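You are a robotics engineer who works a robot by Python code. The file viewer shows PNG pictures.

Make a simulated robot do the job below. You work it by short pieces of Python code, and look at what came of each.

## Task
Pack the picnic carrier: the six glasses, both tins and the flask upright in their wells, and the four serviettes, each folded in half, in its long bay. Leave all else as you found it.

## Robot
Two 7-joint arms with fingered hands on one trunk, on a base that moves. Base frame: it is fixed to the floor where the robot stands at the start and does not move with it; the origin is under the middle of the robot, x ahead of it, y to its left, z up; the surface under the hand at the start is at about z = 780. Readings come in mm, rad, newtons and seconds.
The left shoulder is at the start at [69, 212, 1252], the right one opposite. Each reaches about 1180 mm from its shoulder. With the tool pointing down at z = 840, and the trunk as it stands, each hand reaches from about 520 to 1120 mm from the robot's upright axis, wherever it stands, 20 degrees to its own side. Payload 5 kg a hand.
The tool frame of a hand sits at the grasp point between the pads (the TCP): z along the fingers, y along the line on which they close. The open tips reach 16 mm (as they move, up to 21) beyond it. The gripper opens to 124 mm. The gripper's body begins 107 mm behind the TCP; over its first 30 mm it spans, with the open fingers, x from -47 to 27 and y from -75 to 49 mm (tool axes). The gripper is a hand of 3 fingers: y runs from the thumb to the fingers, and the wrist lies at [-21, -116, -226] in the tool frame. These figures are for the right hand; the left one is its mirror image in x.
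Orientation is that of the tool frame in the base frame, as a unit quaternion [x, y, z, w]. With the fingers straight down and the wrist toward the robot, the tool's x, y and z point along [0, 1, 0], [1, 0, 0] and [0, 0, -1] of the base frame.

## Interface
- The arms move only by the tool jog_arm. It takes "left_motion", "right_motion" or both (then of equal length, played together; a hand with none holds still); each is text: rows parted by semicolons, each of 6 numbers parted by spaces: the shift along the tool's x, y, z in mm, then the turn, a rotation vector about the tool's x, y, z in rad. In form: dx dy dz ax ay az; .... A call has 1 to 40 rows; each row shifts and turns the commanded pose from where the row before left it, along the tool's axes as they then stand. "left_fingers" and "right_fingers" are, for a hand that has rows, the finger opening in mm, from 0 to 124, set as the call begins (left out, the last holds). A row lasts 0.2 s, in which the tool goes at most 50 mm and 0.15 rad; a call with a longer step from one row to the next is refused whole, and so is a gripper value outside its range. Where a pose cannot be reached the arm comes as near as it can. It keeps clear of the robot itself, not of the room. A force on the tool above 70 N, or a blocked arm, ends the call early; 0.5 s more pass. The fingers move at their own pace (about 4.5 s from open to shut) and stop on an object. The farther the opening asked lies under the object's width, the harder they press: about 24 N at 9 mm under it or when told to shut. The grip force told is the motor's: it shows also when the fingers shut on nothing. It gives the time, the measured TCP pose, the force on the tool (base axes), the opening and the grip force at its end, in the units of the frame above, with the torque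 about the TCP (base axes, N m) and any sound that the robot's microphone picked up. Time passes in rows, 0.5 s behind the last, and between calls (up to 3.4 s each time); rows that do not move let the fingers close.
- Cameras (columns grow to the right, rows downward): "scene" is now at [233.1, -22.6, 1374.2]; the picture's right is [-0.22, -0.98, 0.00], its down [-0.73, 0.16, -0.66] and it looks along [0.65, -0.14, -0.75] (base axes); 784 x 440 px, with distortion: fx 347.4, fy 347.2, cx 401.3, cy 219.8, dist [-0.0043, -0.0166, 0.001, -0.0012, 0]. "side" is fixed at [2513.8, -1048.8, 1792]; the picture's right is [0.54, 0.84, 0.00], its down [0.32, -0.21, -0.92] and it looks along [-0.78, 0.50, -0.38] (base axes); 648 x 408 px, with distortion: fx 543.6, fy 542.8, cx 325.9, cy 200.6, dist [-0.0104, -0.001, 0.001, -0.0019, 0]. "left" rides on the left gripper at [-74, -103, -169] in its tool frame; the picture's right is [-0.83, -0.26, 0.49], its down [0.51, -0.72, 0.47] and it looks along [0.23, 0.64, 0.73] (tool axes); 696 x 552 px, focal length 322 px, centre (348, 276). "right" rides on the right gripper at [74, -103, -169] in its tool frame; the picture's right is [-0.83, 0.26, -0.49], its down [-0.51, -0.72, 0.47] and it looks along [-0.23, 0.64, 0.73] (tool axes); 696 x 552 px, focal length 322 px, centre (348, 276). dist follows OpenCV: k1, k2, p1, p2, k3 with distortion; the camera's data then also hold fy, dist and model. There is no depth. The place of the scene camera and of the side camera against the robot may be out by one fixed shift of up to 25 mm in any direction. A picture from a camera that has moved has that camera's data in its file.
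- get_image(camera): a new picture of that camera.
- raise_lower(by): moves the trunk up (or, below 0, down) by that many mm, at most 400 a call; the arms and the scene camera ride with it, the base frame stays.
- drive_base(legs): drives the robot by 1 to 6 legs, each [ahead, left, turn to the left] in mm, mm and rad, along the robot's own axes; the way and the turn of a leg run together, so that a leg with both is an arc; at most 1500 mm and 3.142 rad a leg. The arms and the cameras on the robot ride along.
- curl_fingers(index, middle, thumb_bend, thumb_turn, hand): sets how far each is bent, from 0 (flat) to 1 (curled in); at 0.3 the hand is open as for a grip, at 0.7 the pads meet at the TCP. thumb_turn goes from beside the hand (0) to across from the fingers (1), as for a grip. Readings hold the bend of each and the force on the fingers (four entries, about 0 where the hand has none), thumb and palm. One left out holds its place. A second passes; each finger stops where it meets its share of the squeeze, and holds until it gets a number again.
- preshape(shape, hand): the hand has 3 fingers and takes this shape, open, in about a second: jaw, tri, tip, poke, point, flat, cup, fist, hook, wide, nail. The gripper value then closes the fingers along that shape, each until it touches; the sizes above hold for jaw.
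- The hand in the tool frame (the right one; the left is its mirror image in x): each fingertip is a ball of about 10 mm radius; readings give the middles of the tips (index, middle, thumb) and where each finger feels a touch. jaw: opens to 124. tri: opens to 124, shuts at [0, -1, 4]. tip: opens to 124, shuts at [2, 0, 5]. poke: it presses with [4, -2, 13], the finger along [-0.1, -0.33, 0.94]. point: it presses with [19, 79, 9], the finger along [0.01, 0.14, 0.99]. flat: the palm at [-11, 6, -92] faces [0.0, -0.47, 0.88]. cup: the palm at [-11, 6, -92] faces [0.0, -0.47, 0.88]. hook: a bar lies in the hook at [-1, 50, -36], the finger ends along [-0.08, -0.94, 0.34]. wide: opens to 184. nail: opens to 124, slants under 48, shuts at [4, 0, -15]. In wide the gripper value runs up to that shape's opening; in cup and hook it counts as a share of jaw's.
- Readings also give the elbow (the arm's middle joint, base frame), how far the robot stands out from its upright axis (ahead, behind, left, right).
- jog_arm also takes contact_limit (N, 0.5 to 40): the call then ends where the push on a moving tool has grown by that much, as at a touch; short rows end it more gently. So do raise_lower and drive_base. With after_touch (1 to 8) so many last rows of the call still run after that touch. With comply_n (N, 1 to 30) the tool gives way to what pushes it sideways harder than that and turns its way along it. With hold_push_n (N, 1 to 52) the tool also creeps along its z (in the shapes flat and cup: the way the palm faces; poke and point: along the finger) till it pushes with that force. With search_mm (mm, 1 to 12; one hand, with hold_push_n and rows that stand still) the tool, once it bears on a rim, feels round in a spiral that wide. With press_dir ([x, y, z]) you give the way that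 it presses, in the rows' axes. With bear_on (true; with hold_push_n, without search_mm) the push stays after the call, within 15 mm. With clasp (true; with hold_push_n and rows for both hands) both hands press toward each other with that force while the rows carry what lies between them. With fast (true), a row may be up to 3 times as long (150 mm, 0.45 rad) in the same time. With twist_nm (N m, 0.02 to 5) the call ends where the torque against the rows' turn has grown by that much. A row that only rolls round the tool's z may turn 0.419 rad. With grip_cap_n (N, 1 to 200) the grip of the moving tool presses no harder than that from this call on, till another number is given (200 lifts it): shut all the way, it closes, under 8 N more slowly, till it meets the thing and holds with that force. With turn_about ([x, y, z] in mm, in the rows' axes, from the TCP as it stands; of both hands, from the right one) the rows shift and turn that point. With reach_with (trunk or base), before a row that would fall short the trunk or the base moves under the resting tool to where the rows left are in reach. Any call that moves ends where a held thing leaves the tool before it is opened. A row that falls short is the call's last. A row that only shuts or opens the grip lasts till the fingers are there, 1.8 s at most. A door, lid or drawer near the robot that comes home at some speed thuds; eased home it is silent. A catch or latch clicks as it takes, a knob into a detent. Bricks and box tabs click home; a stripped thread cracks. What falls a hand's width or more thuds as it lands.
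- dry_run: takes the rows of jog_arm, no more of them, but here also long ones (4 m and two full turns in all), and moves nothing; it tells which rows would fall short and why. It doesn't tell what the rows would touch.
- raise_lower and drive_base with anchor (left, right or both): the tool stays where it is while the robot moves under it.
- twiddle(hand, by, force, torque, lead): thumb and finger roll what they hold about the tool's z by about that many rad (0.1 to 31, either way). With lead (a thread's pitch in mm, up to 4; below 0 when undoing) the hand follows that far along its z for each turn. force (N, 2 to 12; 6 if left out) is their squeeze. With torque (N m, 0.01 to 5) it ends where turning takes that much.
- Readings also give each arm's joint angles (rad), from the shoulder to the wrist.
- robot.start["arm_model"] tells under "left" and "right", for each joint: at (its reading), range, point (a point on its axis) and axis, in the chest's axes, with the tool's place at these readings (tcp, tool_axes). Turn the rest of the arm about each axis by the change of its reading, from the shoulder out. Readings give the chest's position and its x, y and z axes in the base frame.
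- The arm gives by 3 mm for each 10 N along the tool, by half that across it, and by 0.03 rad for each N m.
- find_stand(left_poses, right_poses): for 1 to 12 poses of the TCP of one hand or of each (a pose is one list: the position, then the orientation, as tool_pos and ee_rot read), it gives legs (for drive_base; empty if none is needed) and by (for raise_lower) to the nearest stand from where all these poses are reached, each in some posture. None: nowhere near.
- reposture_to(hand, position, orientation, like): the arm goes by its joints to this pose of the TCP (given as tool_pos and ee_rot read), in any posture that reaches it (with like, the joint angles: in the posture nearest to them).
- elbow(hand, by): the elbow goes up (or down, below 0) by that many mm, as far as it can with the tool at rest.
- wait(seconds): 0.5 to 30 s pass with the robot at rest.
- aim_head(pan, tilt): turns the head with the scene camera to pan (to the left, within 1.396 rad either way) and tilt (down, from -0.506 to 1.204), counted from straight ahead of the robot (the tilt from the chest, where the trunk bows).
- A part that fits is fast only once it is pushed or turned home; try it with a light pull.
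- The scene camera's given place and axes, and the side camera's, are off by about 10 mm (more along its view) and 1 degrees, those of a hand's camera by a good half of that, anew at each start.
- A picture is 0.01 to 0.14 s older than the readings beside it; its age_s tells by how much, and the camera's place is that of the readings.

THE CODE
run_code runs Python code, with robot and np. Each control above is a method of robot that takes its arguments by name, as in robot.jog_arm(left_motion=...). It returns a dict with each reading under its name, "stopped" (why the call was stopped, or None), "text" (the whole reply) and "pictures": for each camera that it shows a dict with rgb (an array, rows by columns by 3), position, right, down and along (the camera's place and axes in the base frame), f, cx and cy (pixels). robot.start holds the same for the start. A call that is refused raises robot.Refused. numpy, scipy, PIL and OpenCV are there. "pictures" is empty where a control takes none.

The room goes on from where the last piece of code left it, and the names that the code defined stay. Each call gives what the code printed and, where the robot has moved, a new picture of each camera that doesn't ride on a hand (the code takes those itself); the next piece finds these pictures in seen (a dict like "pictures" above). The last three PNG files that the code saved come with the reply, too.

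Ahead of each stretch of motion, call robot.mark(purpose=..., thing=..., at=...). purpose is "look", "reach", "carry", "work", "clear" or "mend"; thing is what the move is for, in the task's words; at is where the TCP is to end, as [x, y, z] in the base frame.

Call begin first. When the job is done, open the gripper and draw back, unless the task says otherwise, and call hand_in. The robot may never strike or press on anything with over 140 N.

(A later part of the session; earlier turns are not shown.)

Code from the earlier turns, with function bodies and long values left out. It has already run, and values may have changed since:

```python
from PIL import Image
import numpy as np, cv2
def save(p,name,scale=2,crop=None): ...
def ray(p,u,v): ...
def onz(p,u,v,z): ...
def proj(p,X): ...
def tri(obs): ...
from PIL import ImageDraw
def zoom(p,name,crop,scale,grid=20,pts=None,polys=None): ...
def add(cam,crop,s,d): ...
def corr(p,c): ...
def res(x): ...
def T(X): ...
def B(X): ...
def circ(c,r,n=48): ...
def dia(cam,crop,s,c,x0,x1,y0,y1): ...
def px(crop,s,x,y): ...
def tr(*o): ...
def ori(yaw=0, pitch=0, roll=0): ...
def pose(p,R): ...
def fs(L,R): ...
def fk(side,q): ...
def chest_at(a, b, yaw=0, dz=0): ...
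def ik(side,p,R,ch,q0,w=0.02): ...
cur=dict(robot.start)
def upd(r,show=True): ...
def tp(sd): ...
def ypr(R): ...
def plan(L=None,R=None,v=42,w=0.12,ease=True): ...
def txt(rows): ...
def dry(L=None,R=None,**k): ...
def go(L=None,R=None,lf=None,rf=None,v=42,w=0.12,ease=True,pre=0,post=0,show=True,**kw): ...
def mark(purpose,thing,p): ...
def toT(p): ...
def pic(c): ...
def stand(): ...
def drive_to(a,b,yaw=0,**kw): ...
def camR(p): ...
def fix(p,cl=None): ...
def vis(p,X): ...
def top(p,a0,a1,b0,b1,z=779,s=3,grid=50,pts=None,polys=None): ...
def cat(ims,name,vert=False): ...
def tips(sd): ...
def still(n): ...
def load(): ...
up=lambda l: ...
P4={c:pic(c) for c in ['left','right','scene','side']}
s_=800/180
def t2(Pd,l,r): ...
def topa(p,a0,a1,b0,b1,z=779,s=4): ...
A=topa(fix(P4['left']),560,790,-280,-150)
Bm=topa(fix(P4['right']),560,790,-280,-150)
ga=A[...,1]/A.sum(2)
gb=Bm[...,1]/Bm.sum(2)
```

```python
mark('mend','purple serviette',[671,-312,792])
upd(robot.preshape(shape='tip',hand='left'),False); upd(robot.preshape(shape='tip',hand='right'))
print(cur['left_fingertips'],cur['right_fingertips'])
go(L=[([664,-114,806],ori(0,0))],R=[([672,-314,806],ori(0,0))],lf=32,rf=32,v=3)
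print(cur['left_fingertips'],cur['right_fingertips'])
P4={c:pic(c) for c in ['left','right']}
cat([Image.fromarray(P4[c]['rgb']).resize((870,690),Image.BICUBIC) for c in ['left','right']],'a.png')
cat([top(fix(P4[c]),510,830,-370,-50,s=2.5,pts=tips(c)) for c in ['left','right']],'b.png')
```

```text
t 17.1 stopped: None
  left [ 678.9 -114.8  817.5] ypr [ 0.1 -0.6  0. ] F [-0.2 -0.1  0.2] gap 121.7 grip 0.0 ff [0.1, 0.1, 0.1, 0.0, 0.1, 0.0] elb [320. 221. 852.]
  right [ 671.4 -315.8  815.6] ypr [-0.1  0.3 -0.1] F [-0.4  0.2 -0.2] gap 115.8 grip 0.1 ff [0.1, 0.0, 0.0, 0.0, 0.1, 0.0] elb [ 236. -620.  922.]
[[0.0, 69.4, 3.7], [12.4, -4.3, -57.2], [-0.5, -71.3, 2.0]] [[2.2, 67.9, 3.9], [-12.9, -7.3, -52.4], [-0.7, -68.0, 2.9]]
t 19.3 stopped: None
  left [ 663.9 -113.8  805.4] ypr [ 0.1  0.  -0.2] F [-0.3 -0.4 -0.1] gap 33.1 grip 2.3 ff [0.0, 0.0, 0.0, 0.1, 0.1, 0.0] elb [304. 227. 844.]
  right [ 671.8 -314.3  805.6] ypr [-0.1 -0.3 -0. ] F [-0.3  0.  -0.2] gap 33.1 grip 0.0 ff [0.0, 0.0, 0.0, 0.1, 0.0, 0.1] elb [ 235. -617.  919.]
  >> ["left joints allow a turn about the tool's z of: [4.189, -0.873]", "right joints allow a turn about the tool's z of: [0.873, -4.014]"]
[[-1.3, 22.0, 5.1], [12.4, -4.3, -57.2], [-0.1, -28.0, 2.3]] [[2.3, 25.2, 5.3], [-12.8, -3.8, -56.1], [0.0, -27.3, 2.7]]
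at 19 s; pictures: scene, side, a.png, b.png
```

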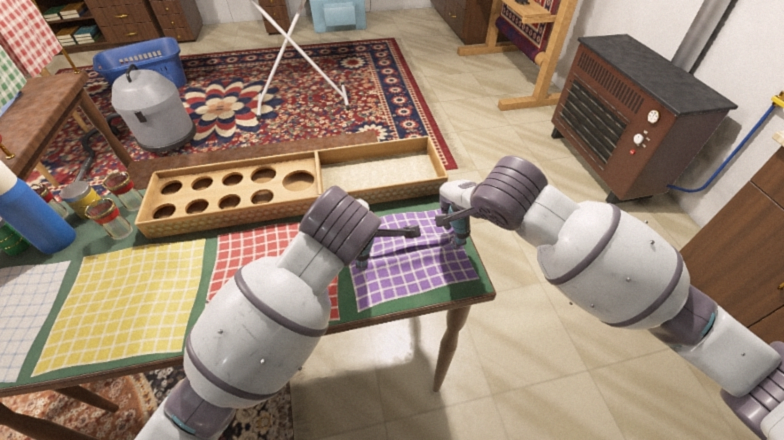

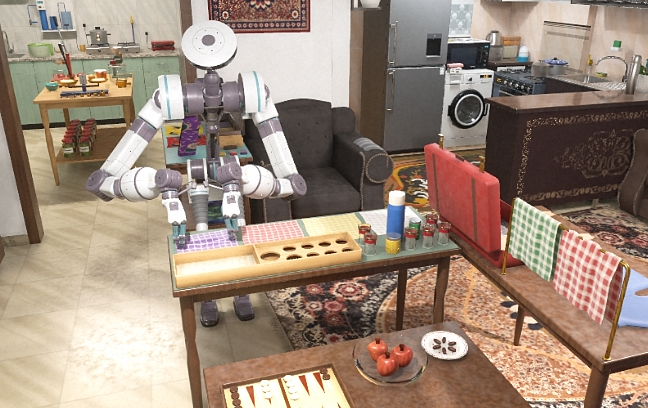

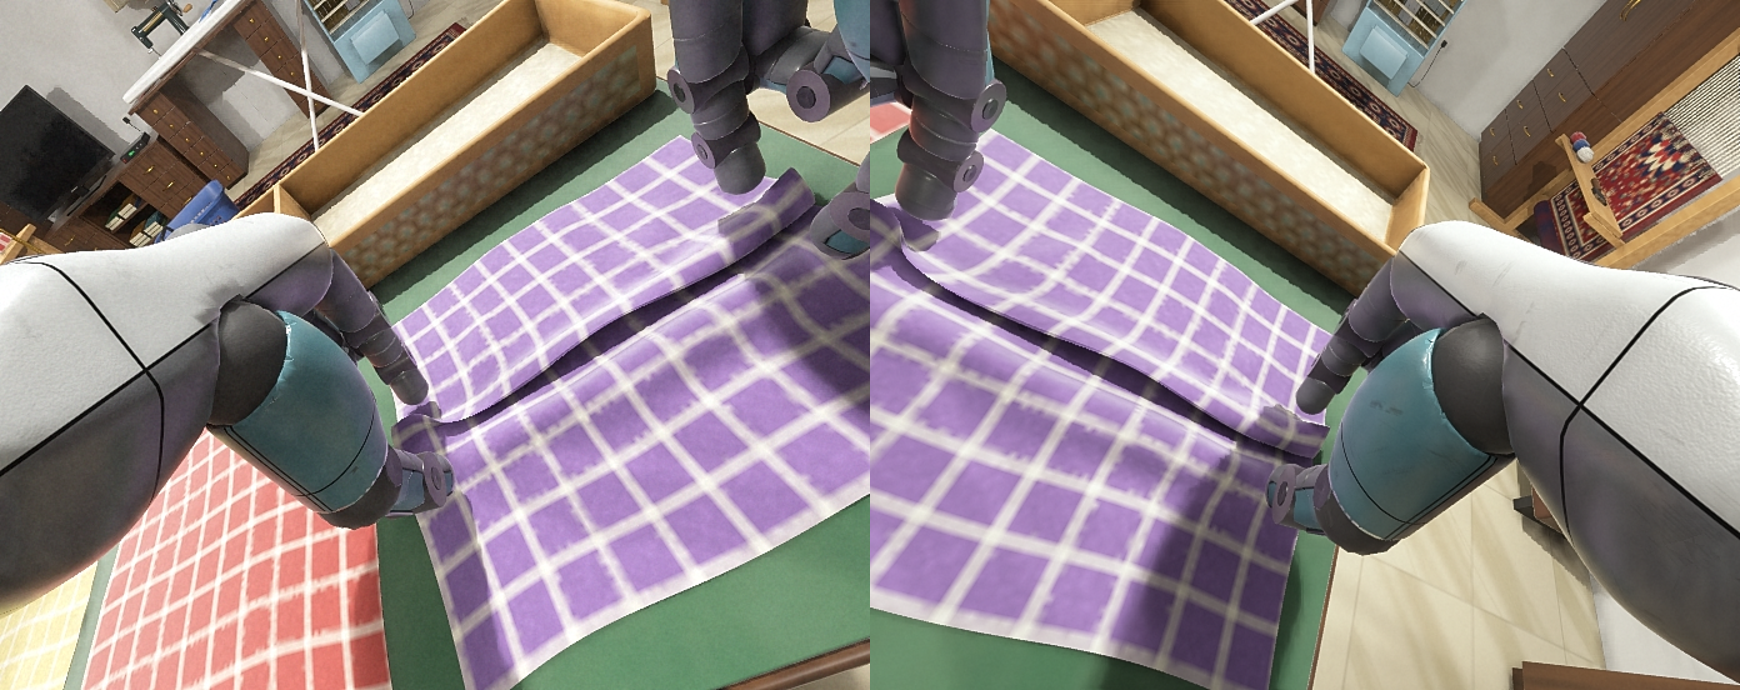

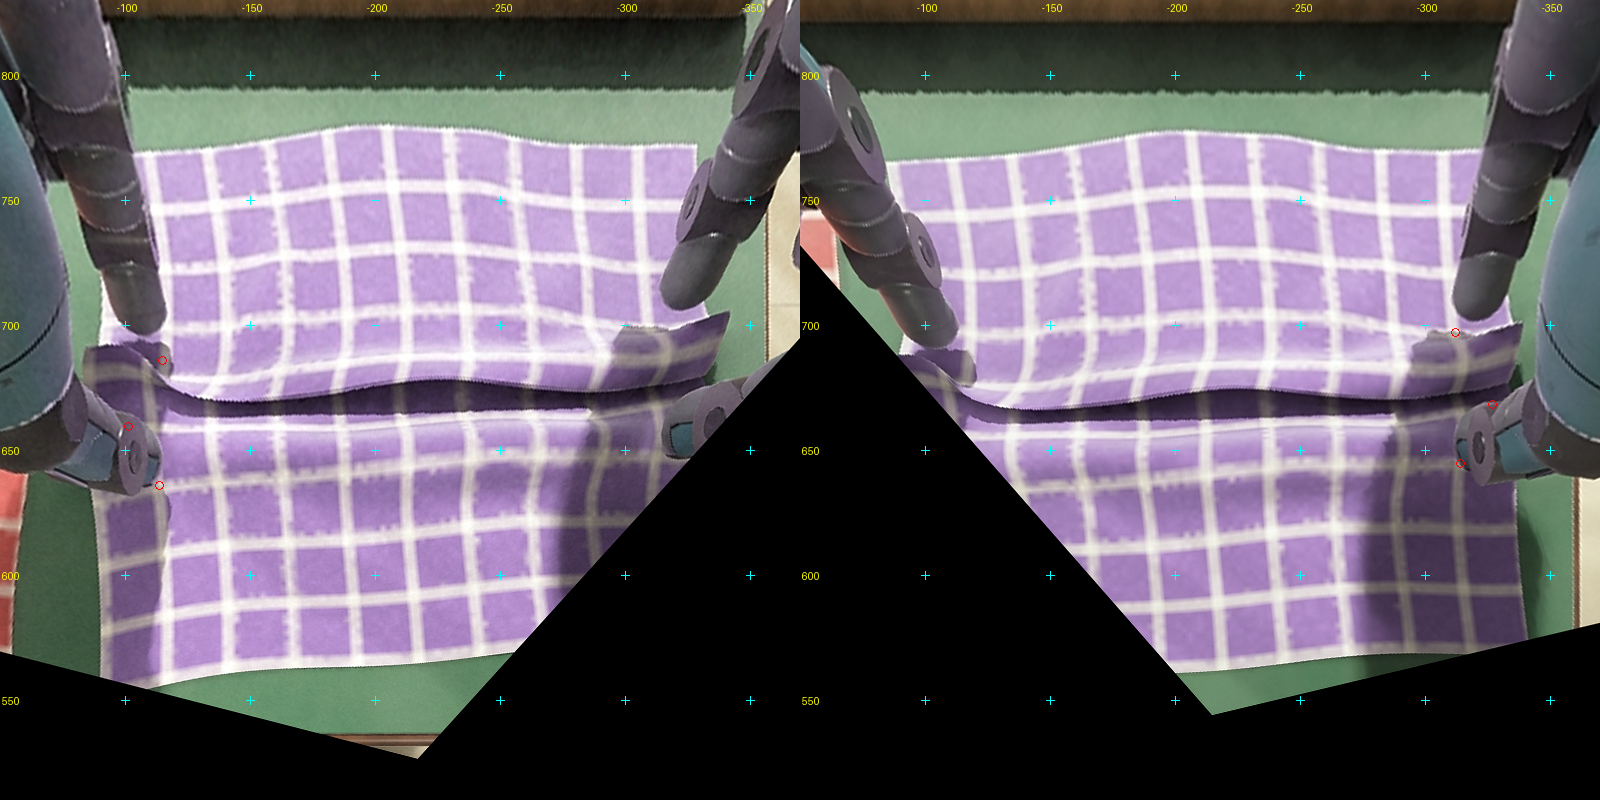

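```python
go(L=[([670,-114,797],ori(0,-0.3))],R=[([672,-314,796],ori(0,0.2))],lf=40,rf=40,v=6,show=False)
upd(robot.jog_arm(left_motion=still(4),right_motion=still(4),hold_push_n=3.5))
load()
P4={c:pic(c) for c in ['left','right']}
cat([Image.fromarray(P4[c]['rgb']).crop((260,250,440,450)).resize((720,800),Image.BICUBIC) for c in ['left','right']],'a.png')
```

```text
t 21.7 stopped: None
  left [ 669.9 -114.2  794.9] ypr [ 0.1  0.3 -0.2] F [0.3 0.1 3.8] gap 37.8 grip 0.0 ff [1.2, 0.1, 0.1, 0.1, 1.0, 0.1] elb [303. 227. 843.]
  right [ 671.7 -313.7  793.5] ypr [-0.1  0.3 -0. ] F [-0.1 -0.2  3.7] gap 41.3 grip 0.1 ff [0.4, 0.0, 0.0, 0.1, 3.4, 0.1] elb [ 229. -615.  915.]
  >> ['left_mean force: [-0.08, -0.2, 2.17]', 'left_touch: [[-5.3, 32.3, 17.3], -, [-5.3, -36.7, 16.0]]', 'right_mean force: [-0.19, -0.02, 2.02]', 'right_touch: [[5.2, 32.0, 16.8], -, [4.9, -35.1, 16.1]]', "left joints allow a turn about the tool's z of: [4.189, -0.873]", "right joints allow a turn about the tool's z of: [0.873, -4.014]"]
left [0.3 0.1 3.8] [  0.   0. -10.] a-offset -1.1 b-offset -0.3 [[-0.8, 28.8, 4.7], [12.4, -4.3, -57.2], [-0.3, -31.4, 3.6]]
right [-0.1 -0.2  3.7] [ 9. 44.  0.] a-offset -11.3 b-offset 3.4 [[0.5, 29.4, 4.6], [-13.1, -4.4, -55.2], [0.1, -30.2, 2.9]]
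at 22 s; pictures: scene, side, a.png
```

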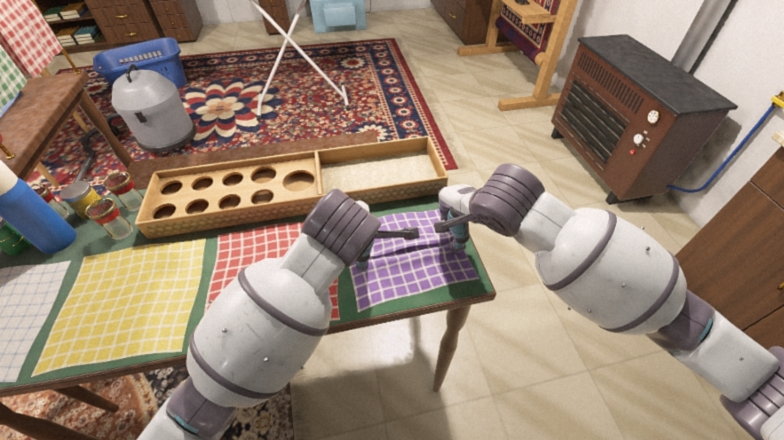

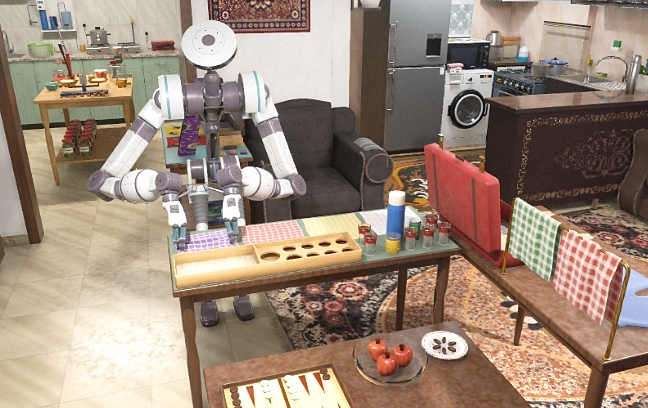

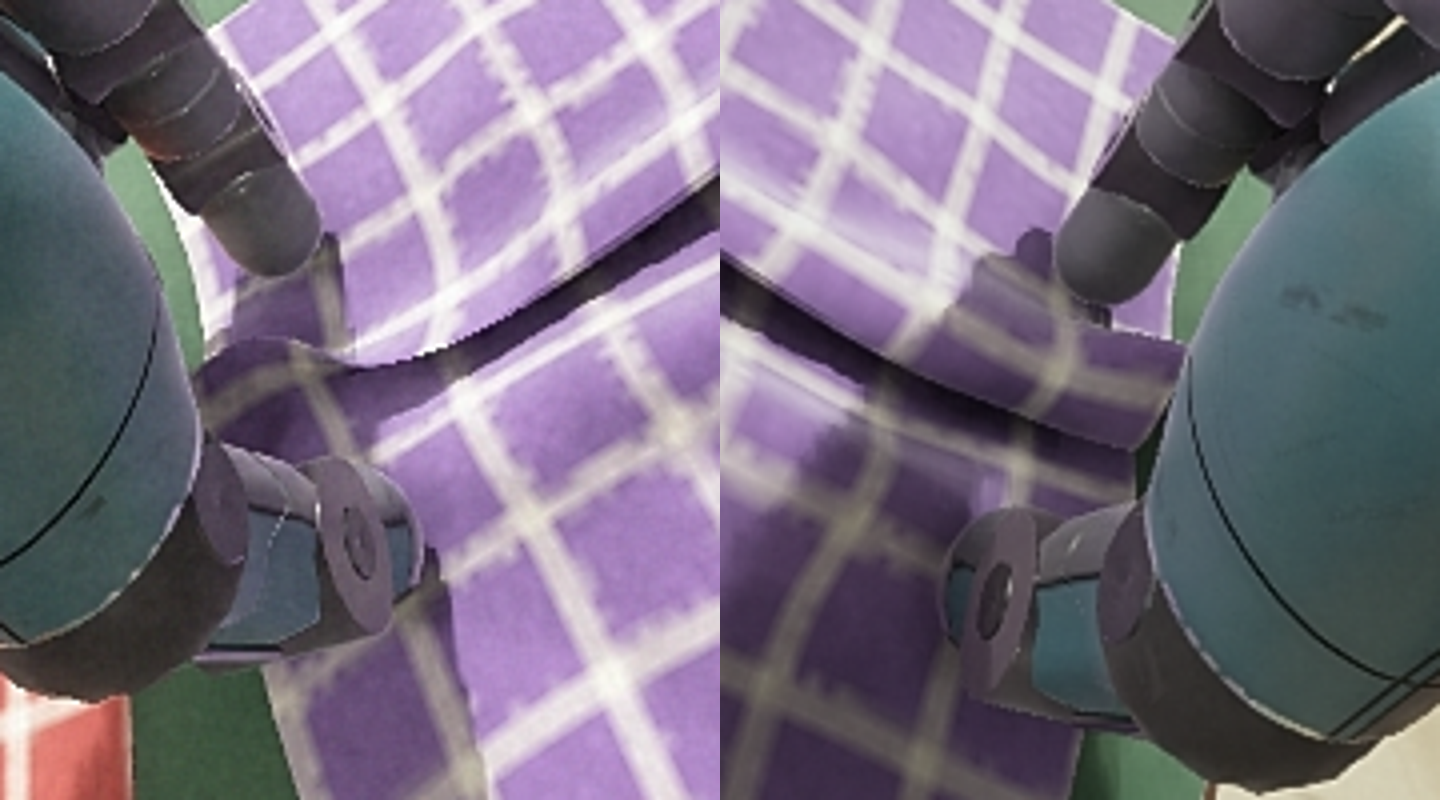

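```python
upd(robot.jog_arm(left_motion=still(10),right_motion=still(10),left_fingers=0,right_fingers=0,hold_push_n=3))
load()
def handpics(crop=(260,250,440,450),name='a.png'):
    Q={c:pic(c) for c in ['left','right']}
    cat([Image.fromarray(Q[c]['rgb']).resize((870,690),Image.BICUBIC) for c in ['left','right']],name)
    if crop: cat([Image.fromarray(Q[c]['rgb']).crop(crop).resize((720,800),Image.BICUBIC) for c in ['left','right']],'b.png')
    return Q
P5=handpics()
```

```text
t 26.4 stopped: None
  left [ 670.1 -113.7  795.3] ypr [ 0.1  0.  -0.2] F [1.1 0.1 2.9] gap 0.0 grip 24.0 ff [0.1, 0.0, 0.0, 0.1, 0.9, 0.0] elb [303. 227. 843.]
  right [ 671.5 -313.1  795.3] ypr [-0.1  0.3 -0.1] F [-0.6  0.2  2.8] gap 0.0 grip 23.9 ff [0.0, 0.0, 0.0, 0.0, 0.0, 0.0] elb [ 229. -615.  915.]
  >> ['left_mean force: [0.66, 0.21, 3.09]', 'left_touch: [-, -, [-5.3, -15.6, 17.2]]', 'right_mean force: [-0.28, 0.61, 3.09]', "left joints allow a turn about the tool's z of: [4.189, -0.873]", "right joints allow a turn about the tool's z of: [0.873, -4.014]"]
left [1.1 0.1 2.9] [-11.  39.   0.] a-offset -19.1 b-offset -4.1 [[-2.6, 8.2, 5.7], [13.3, -3.0, -71.0], [0.3, -11.0, 3.9]]
right [-0.6  0.2  2.8] [  6. -61. -10.] a-offset 24.6 b-offset 1.4 [[4.3, 3.7, 5.3], [-13.2, -2.6, -70.6], [-7.8, -6.5, 3.1]]
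at 26 s; pictures: scene, side, a.png, b.png
```

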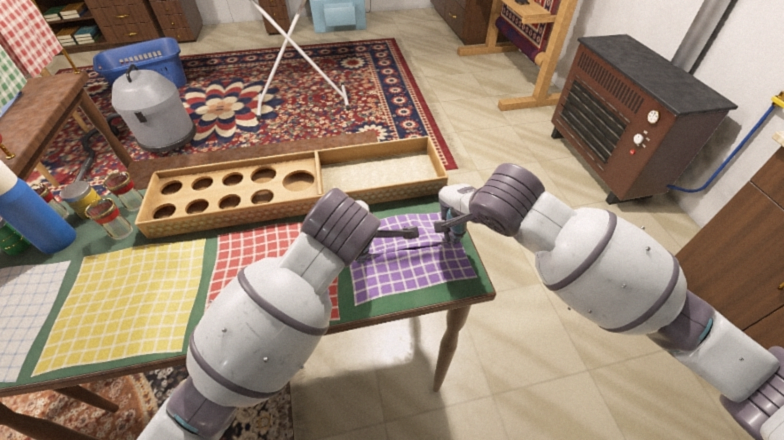

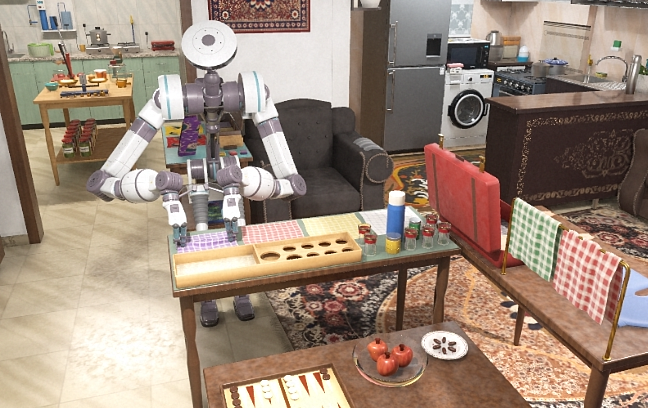

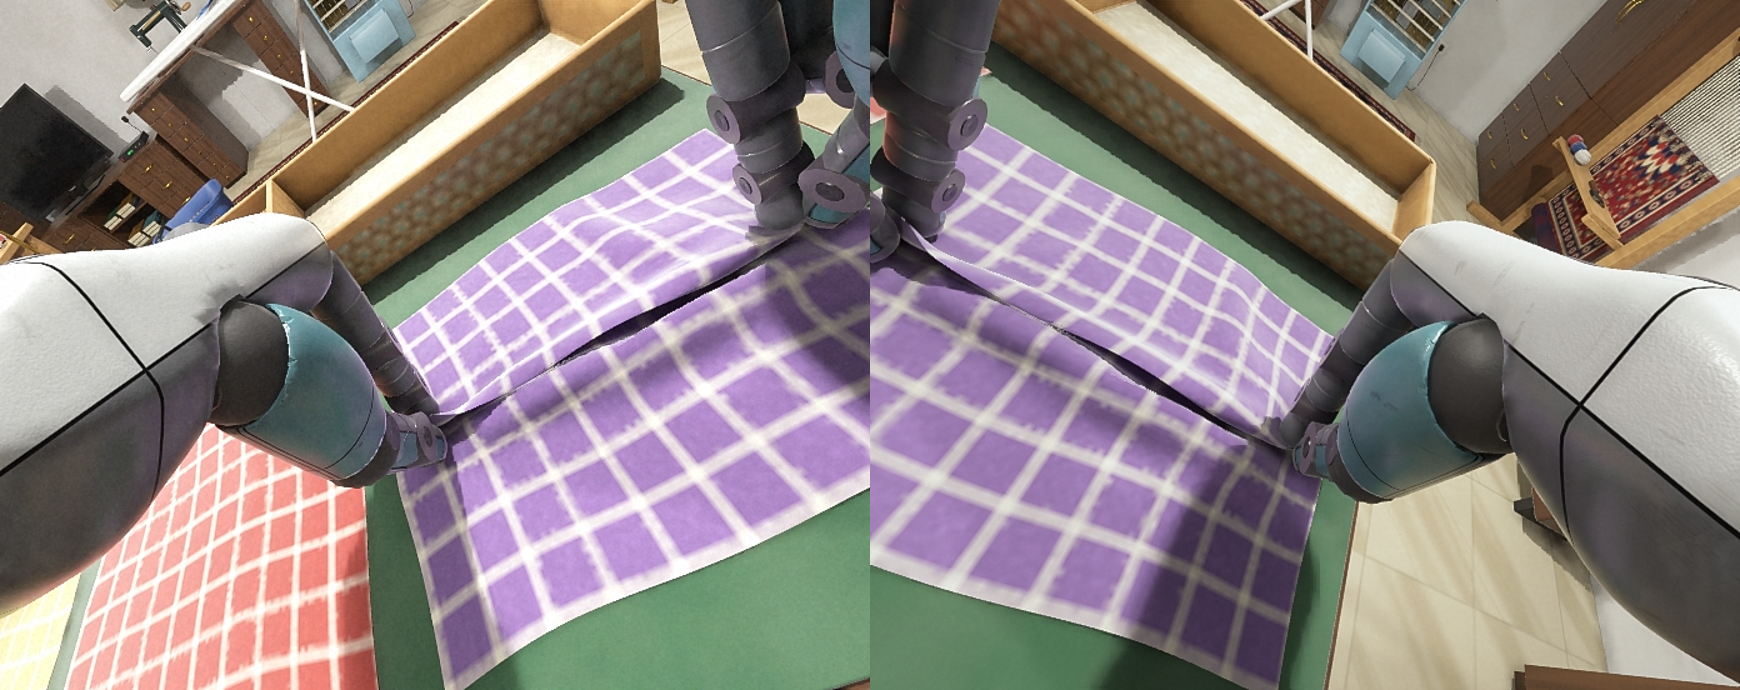

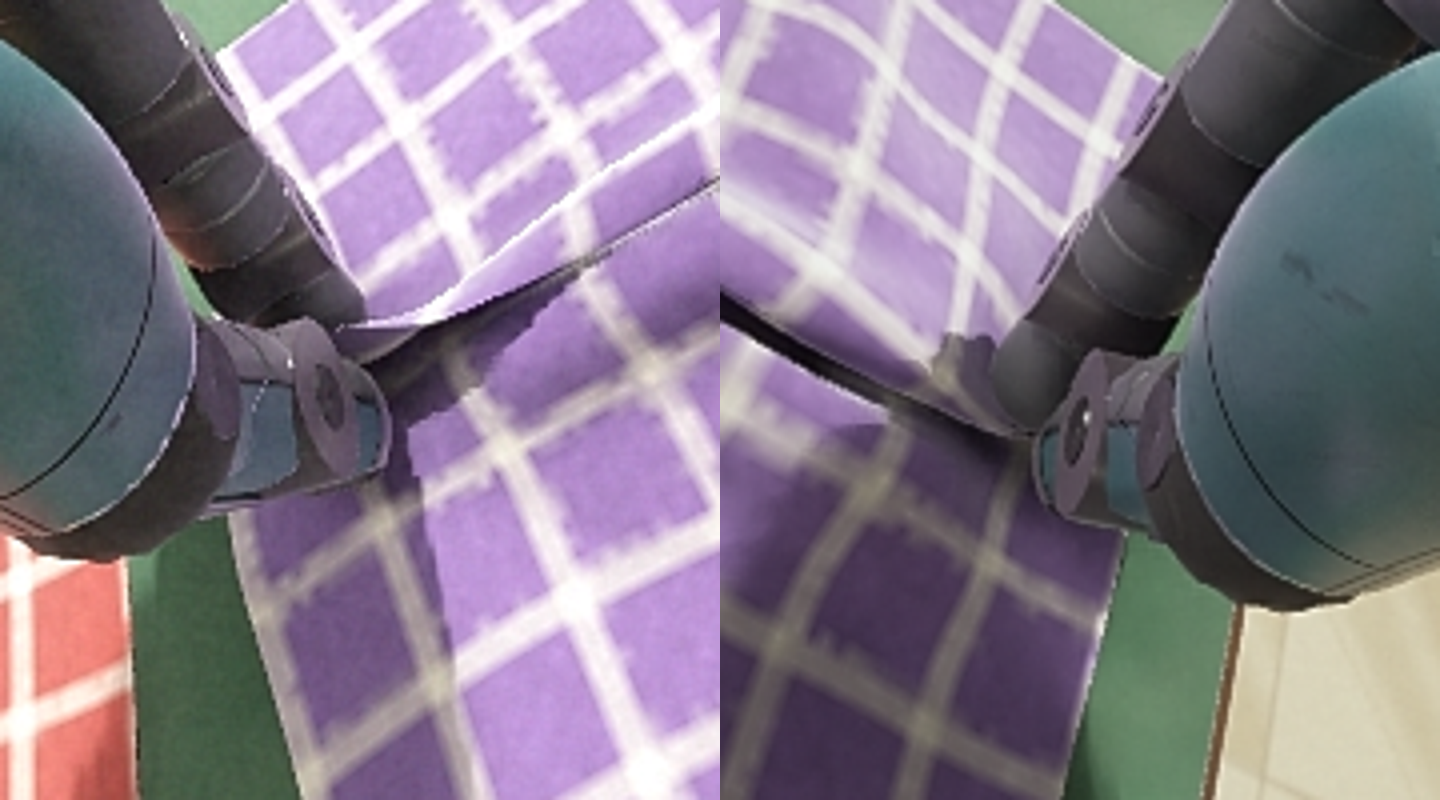

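```python
mark('carry','purple serviette',[671,-313,830])
m=up([2,4,8,10,8])
upd(robot.jog_arm(left_motion=m,right_motion=m))
load()
P5=handpics()
```

```text
t 27.8 stopped: None
  left [ 670.1 -114.8  826.1] ypr [ 0.1  0.  -0.2] F [-0.1 -0.1  0.1] gap 0.0 grip 23.8 ff [0.2, 0.1, 0.0, 0.1, 0.1, 0.0] elb [315. 221. 849.]
  right [ 672.1 -313.7  825.5] ypr [-0.1  0.3 -0.1] F [-0.3  0.2 -0.5] gap 0.0 grip 23.7 ff [0.0, 0.1, 0.0, 0.1, 0.1, 0.1] elb [ 240. -618.  922.]
  >> ["left joints allow a turn about the tool's z of: [4.189, -0.873]", "right joints allow a turn about the tool's z of: [0.873, -4.014]"]
left [-0.1 -0.1  0.1] [ 18. -26.  20.] a-offset 54.7 b-offset 38.8 [[-2.6, 8.2, 5.7], [13.3, -3.0, -71.0], [0.3, -11.0, 3.9]]
right [-0.3  0.2 -0.5] [-11. -75. -30.] a-offset 159.0 b-offset -28.1 [[4.3, 3.7, 5.3], [-13.2, -2.6, -70.6], [-7.8, -6.5, 3.1]]
at 28 s; pictures: scene, side, a.png, b.png
```

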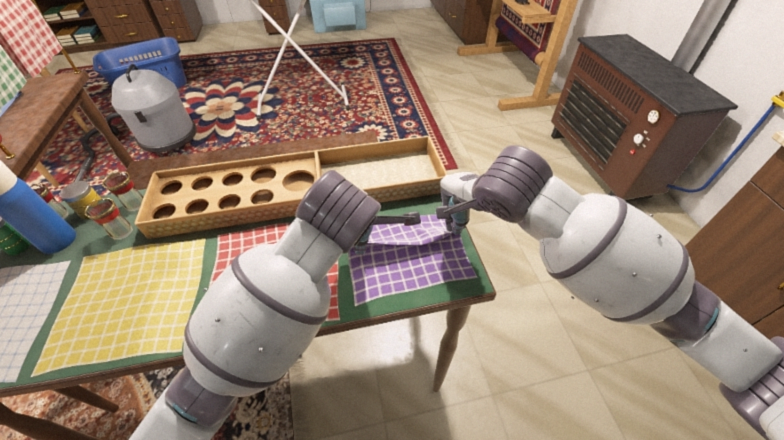

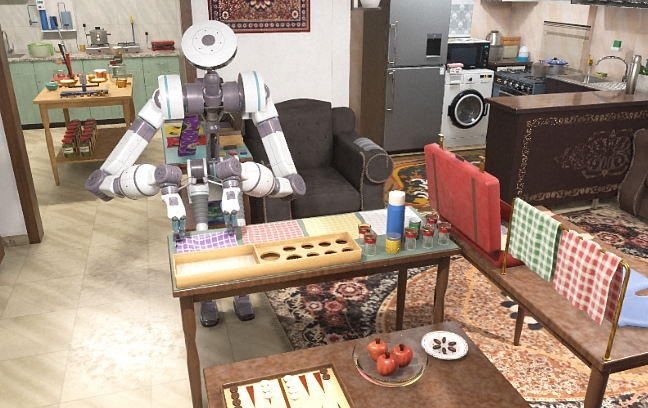

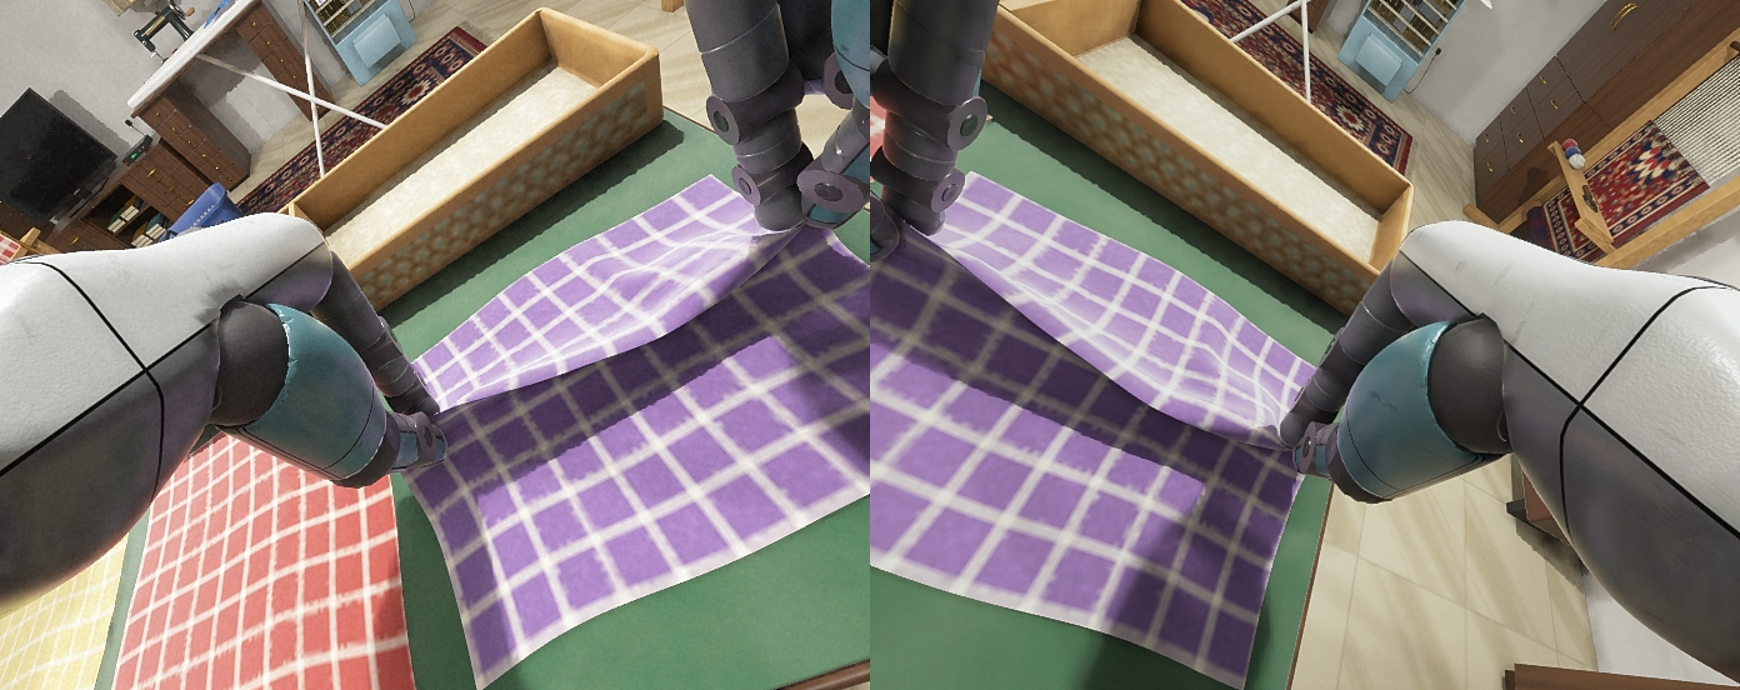

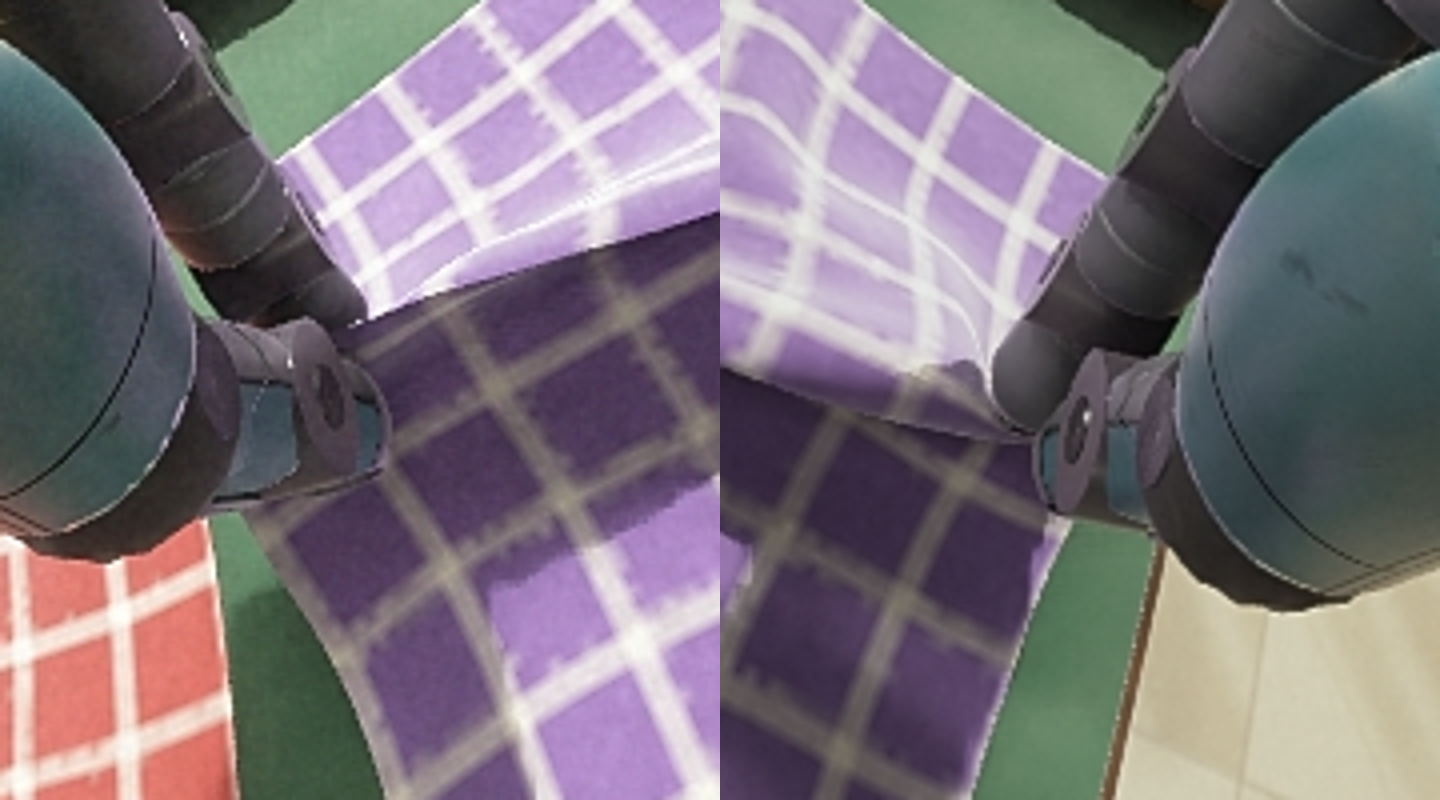

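```python
mark('carry','purple serviette',[720,-308,975])
go(L=[([671,-111,900],ori()),([720,-100,975],ori())],R=[([672,-314,900],ori()),([720,-305,975],ori())],v=25)
P6=handpics(crop=None)
s6=pic('side'); zoom(s6,'b.png',(150,150,280,290),7,grid=0)
s6=pic('scene'); zoom(s6,'c.png',(300,100,520,300),5,grid=0)
```

```text
t 30.0 stopped: None
  left [721.3 -99.6 975.2] ypr [ 0.1 -0.5  0.4] F [ 0.1 -0.2  0.3] gap 0.0 grip 24.1 ff [0.1, 0.0, 0.0, 0.0, 0.0, 0.0] elb [409. 191. 913.]
  right [ 719.6 -304.9  974.4] ypr [ 0.3 -0.3 -0. ] F [-0.1  0.2 -0.3] gap 0.0 grip 23.9 ff [0.0, 0.0, 0.1, 0.0, 0.0, 0.0] elb [ 339. -595.  968.]
  >> ["left joints allow a turn about the tool's z of: [4.014, -0.175]", "right joints allow a turn about the tool's z of: [0.524, -3.84]"]
at 32 s; pictures: scene, side, a.png, b.png, c.png
```

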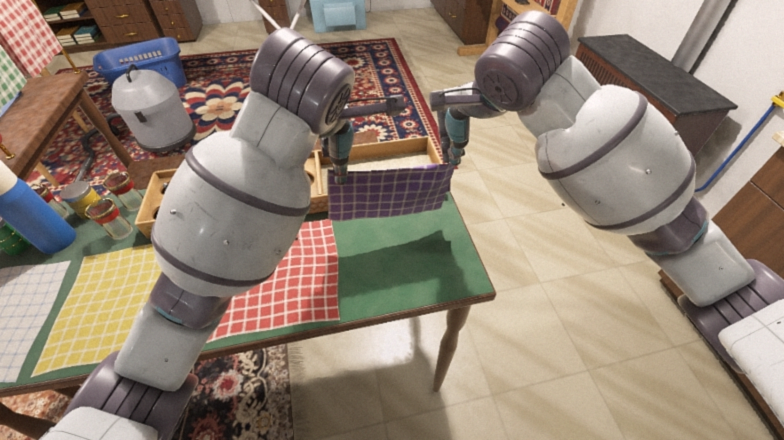

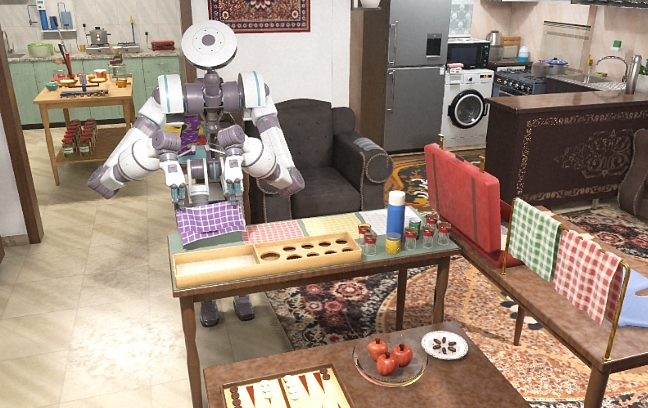

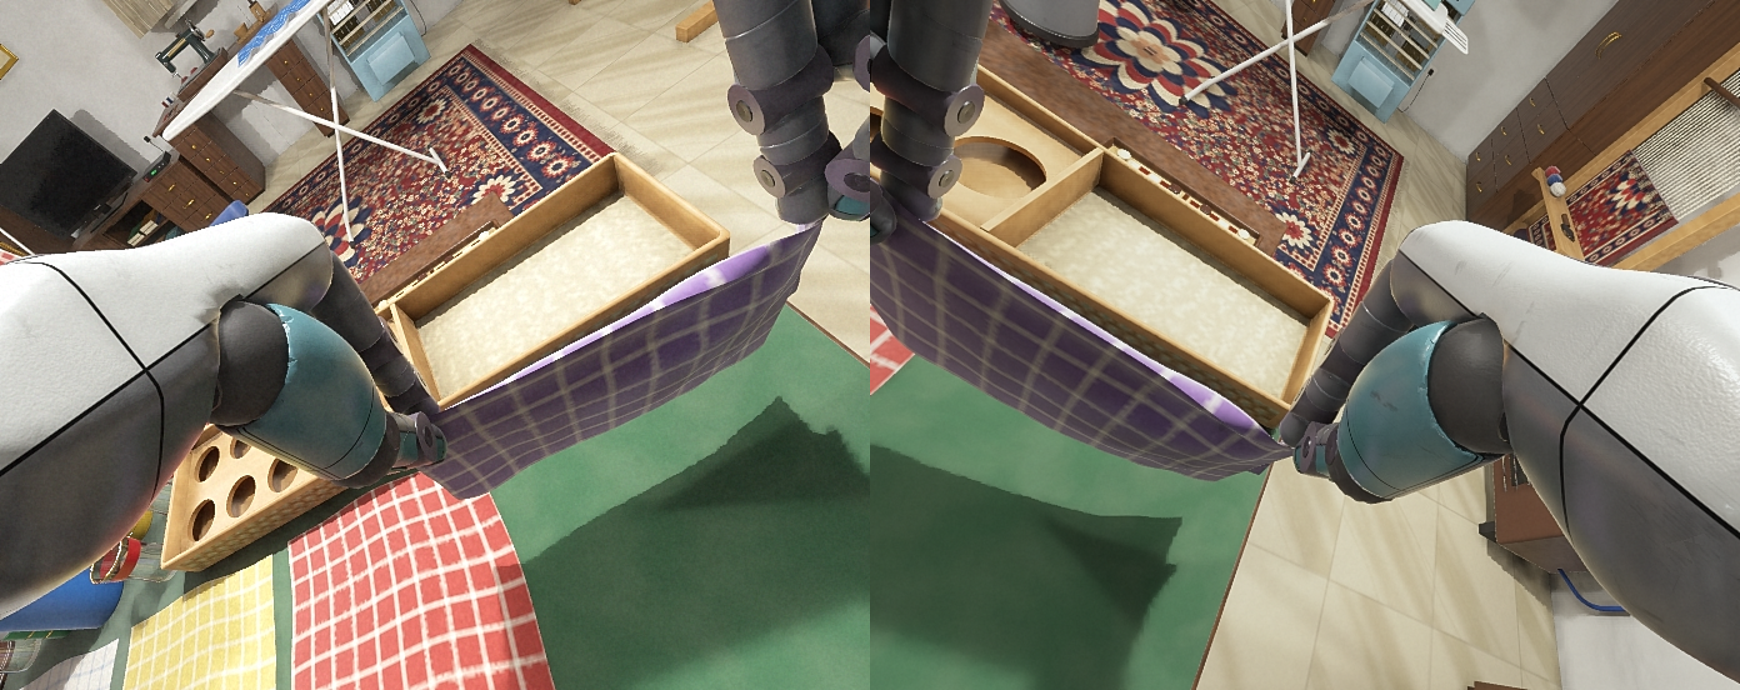

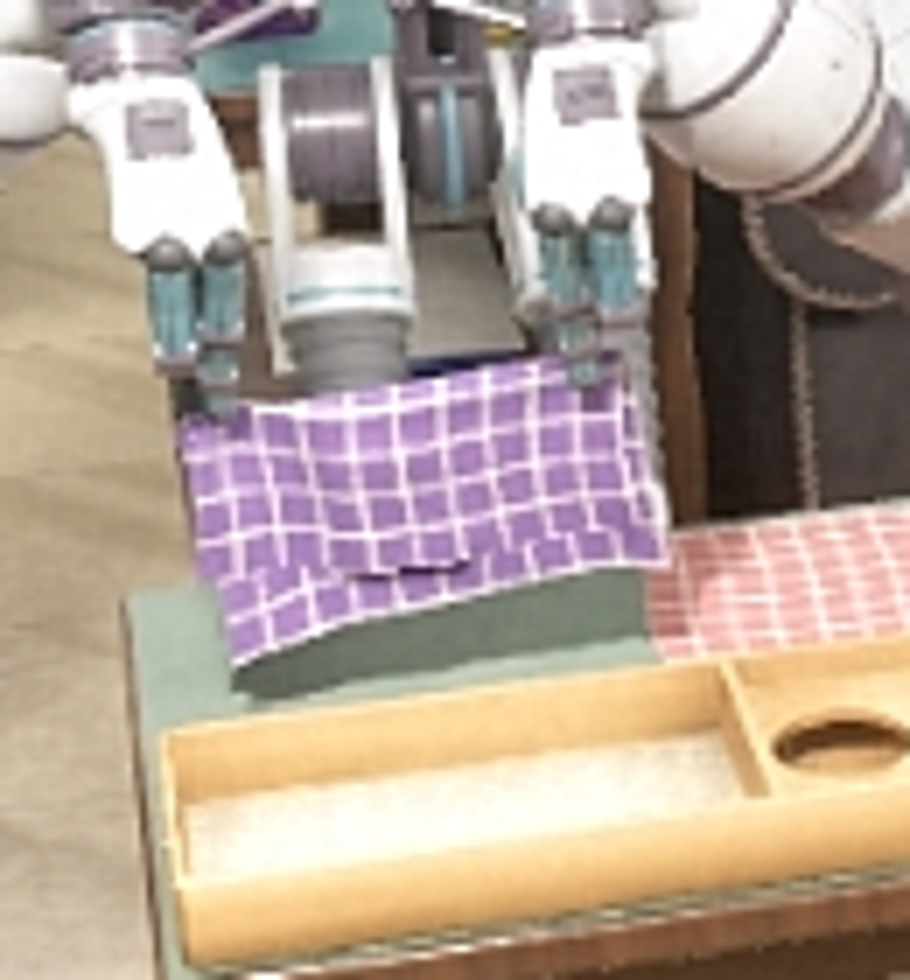

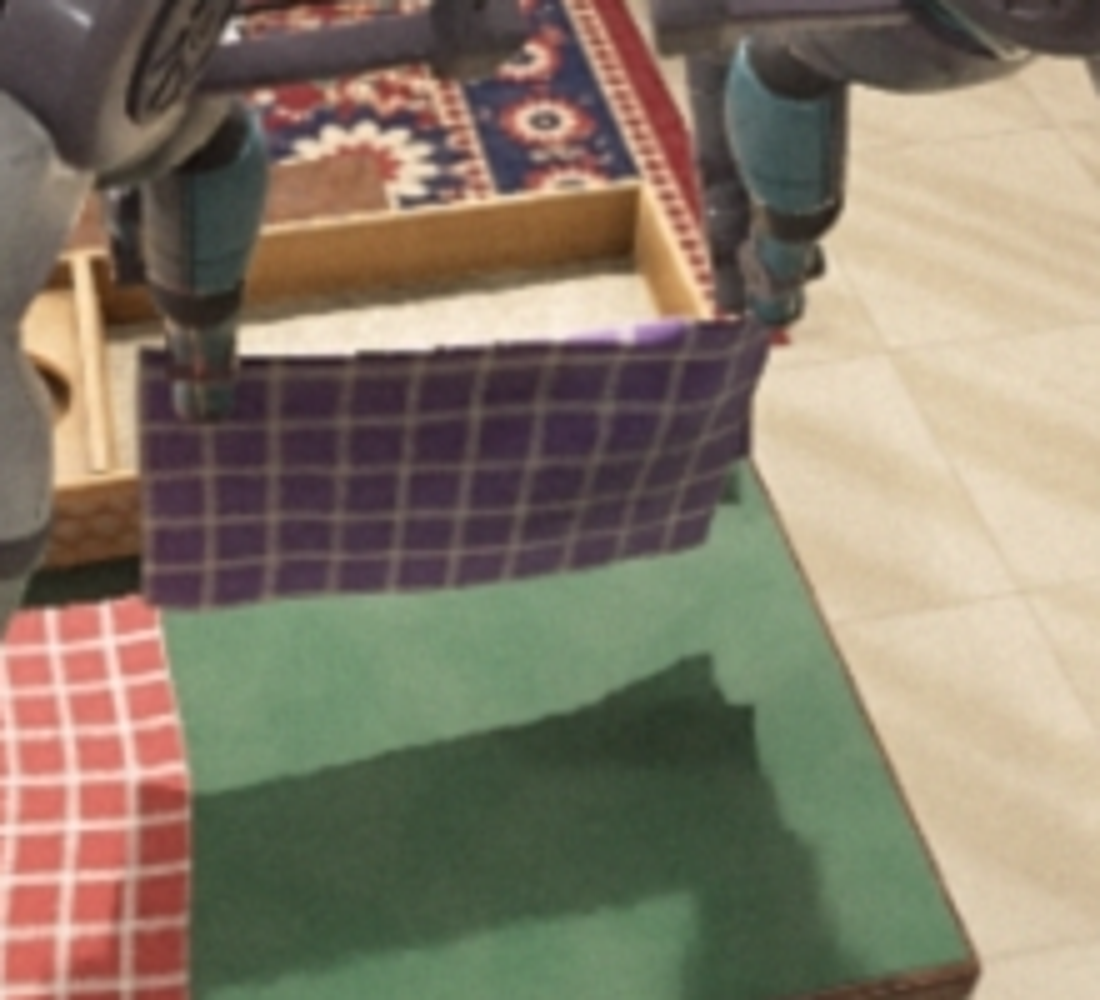

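```python
def front(p,a,b0,b1,z0,z1,s=3,grid=25):
    H,W=int((z1-z0)*s),int((b1-b0)*s)
    Zz,Bb=np.meshgrid(z1-(np.arange(H)+.5)/s,b1-(np.arange(W)+.5)/s,indexing='ij')
    X=np.stack([np.full(Zz.size,a),Bb.ravel(),Zz.ravel()],1)
    uv=proj(p,X).reshape(H,W,2).astype(np.float32)
    im=cv2.remap(p['rgb'],uv[...,0],uv[...,1],cv2.INTER_CUBIC)
    im=Image.fromarray(im); d=ImageDraw.Draw(im)
    for z in range(int(np.ceil(z0/grid))*grid,int(z1),grid): d.text((2,(z1-z)*s-5),str(z),fill=(255,255,0)); d.line([(25,(z1-z)*s),(35,(z1-z)*s)],fill=(255,255,0))
    for b in range(int(np.ceil(b0/50))*50,int(b1),50): d.text(((b1-b)*s-8,2),str(b),fill=(255,255,0))
    return im
def avgpic(c,n=4):
    ps=[pic(c) for _ in range(n)]; p=dict(ps[0]); p['rgb']=np.mean([q['rgb'] for q in ps],0).astype(np.uint8); return p
sd_=avgpic('side'); sc_=avgpic('scene')
def gam(im,g=0.6): return Image.fromarray((255*(np.array(im)/255.)**g).astype(np.uint8))
cat([front(fix(sd_),720,-360,-40,790,1010,2.5),gam(front(fix(sc_),720,-360,-40,790,1010,2.5))],'a.png')
cat([gam(front(fix(P6[c]),720,-360,-40,790,1010,2.5)) for c in ['left','right']],'b.png')
```

```text
at 32 s; pictures: a.png, b.png
```

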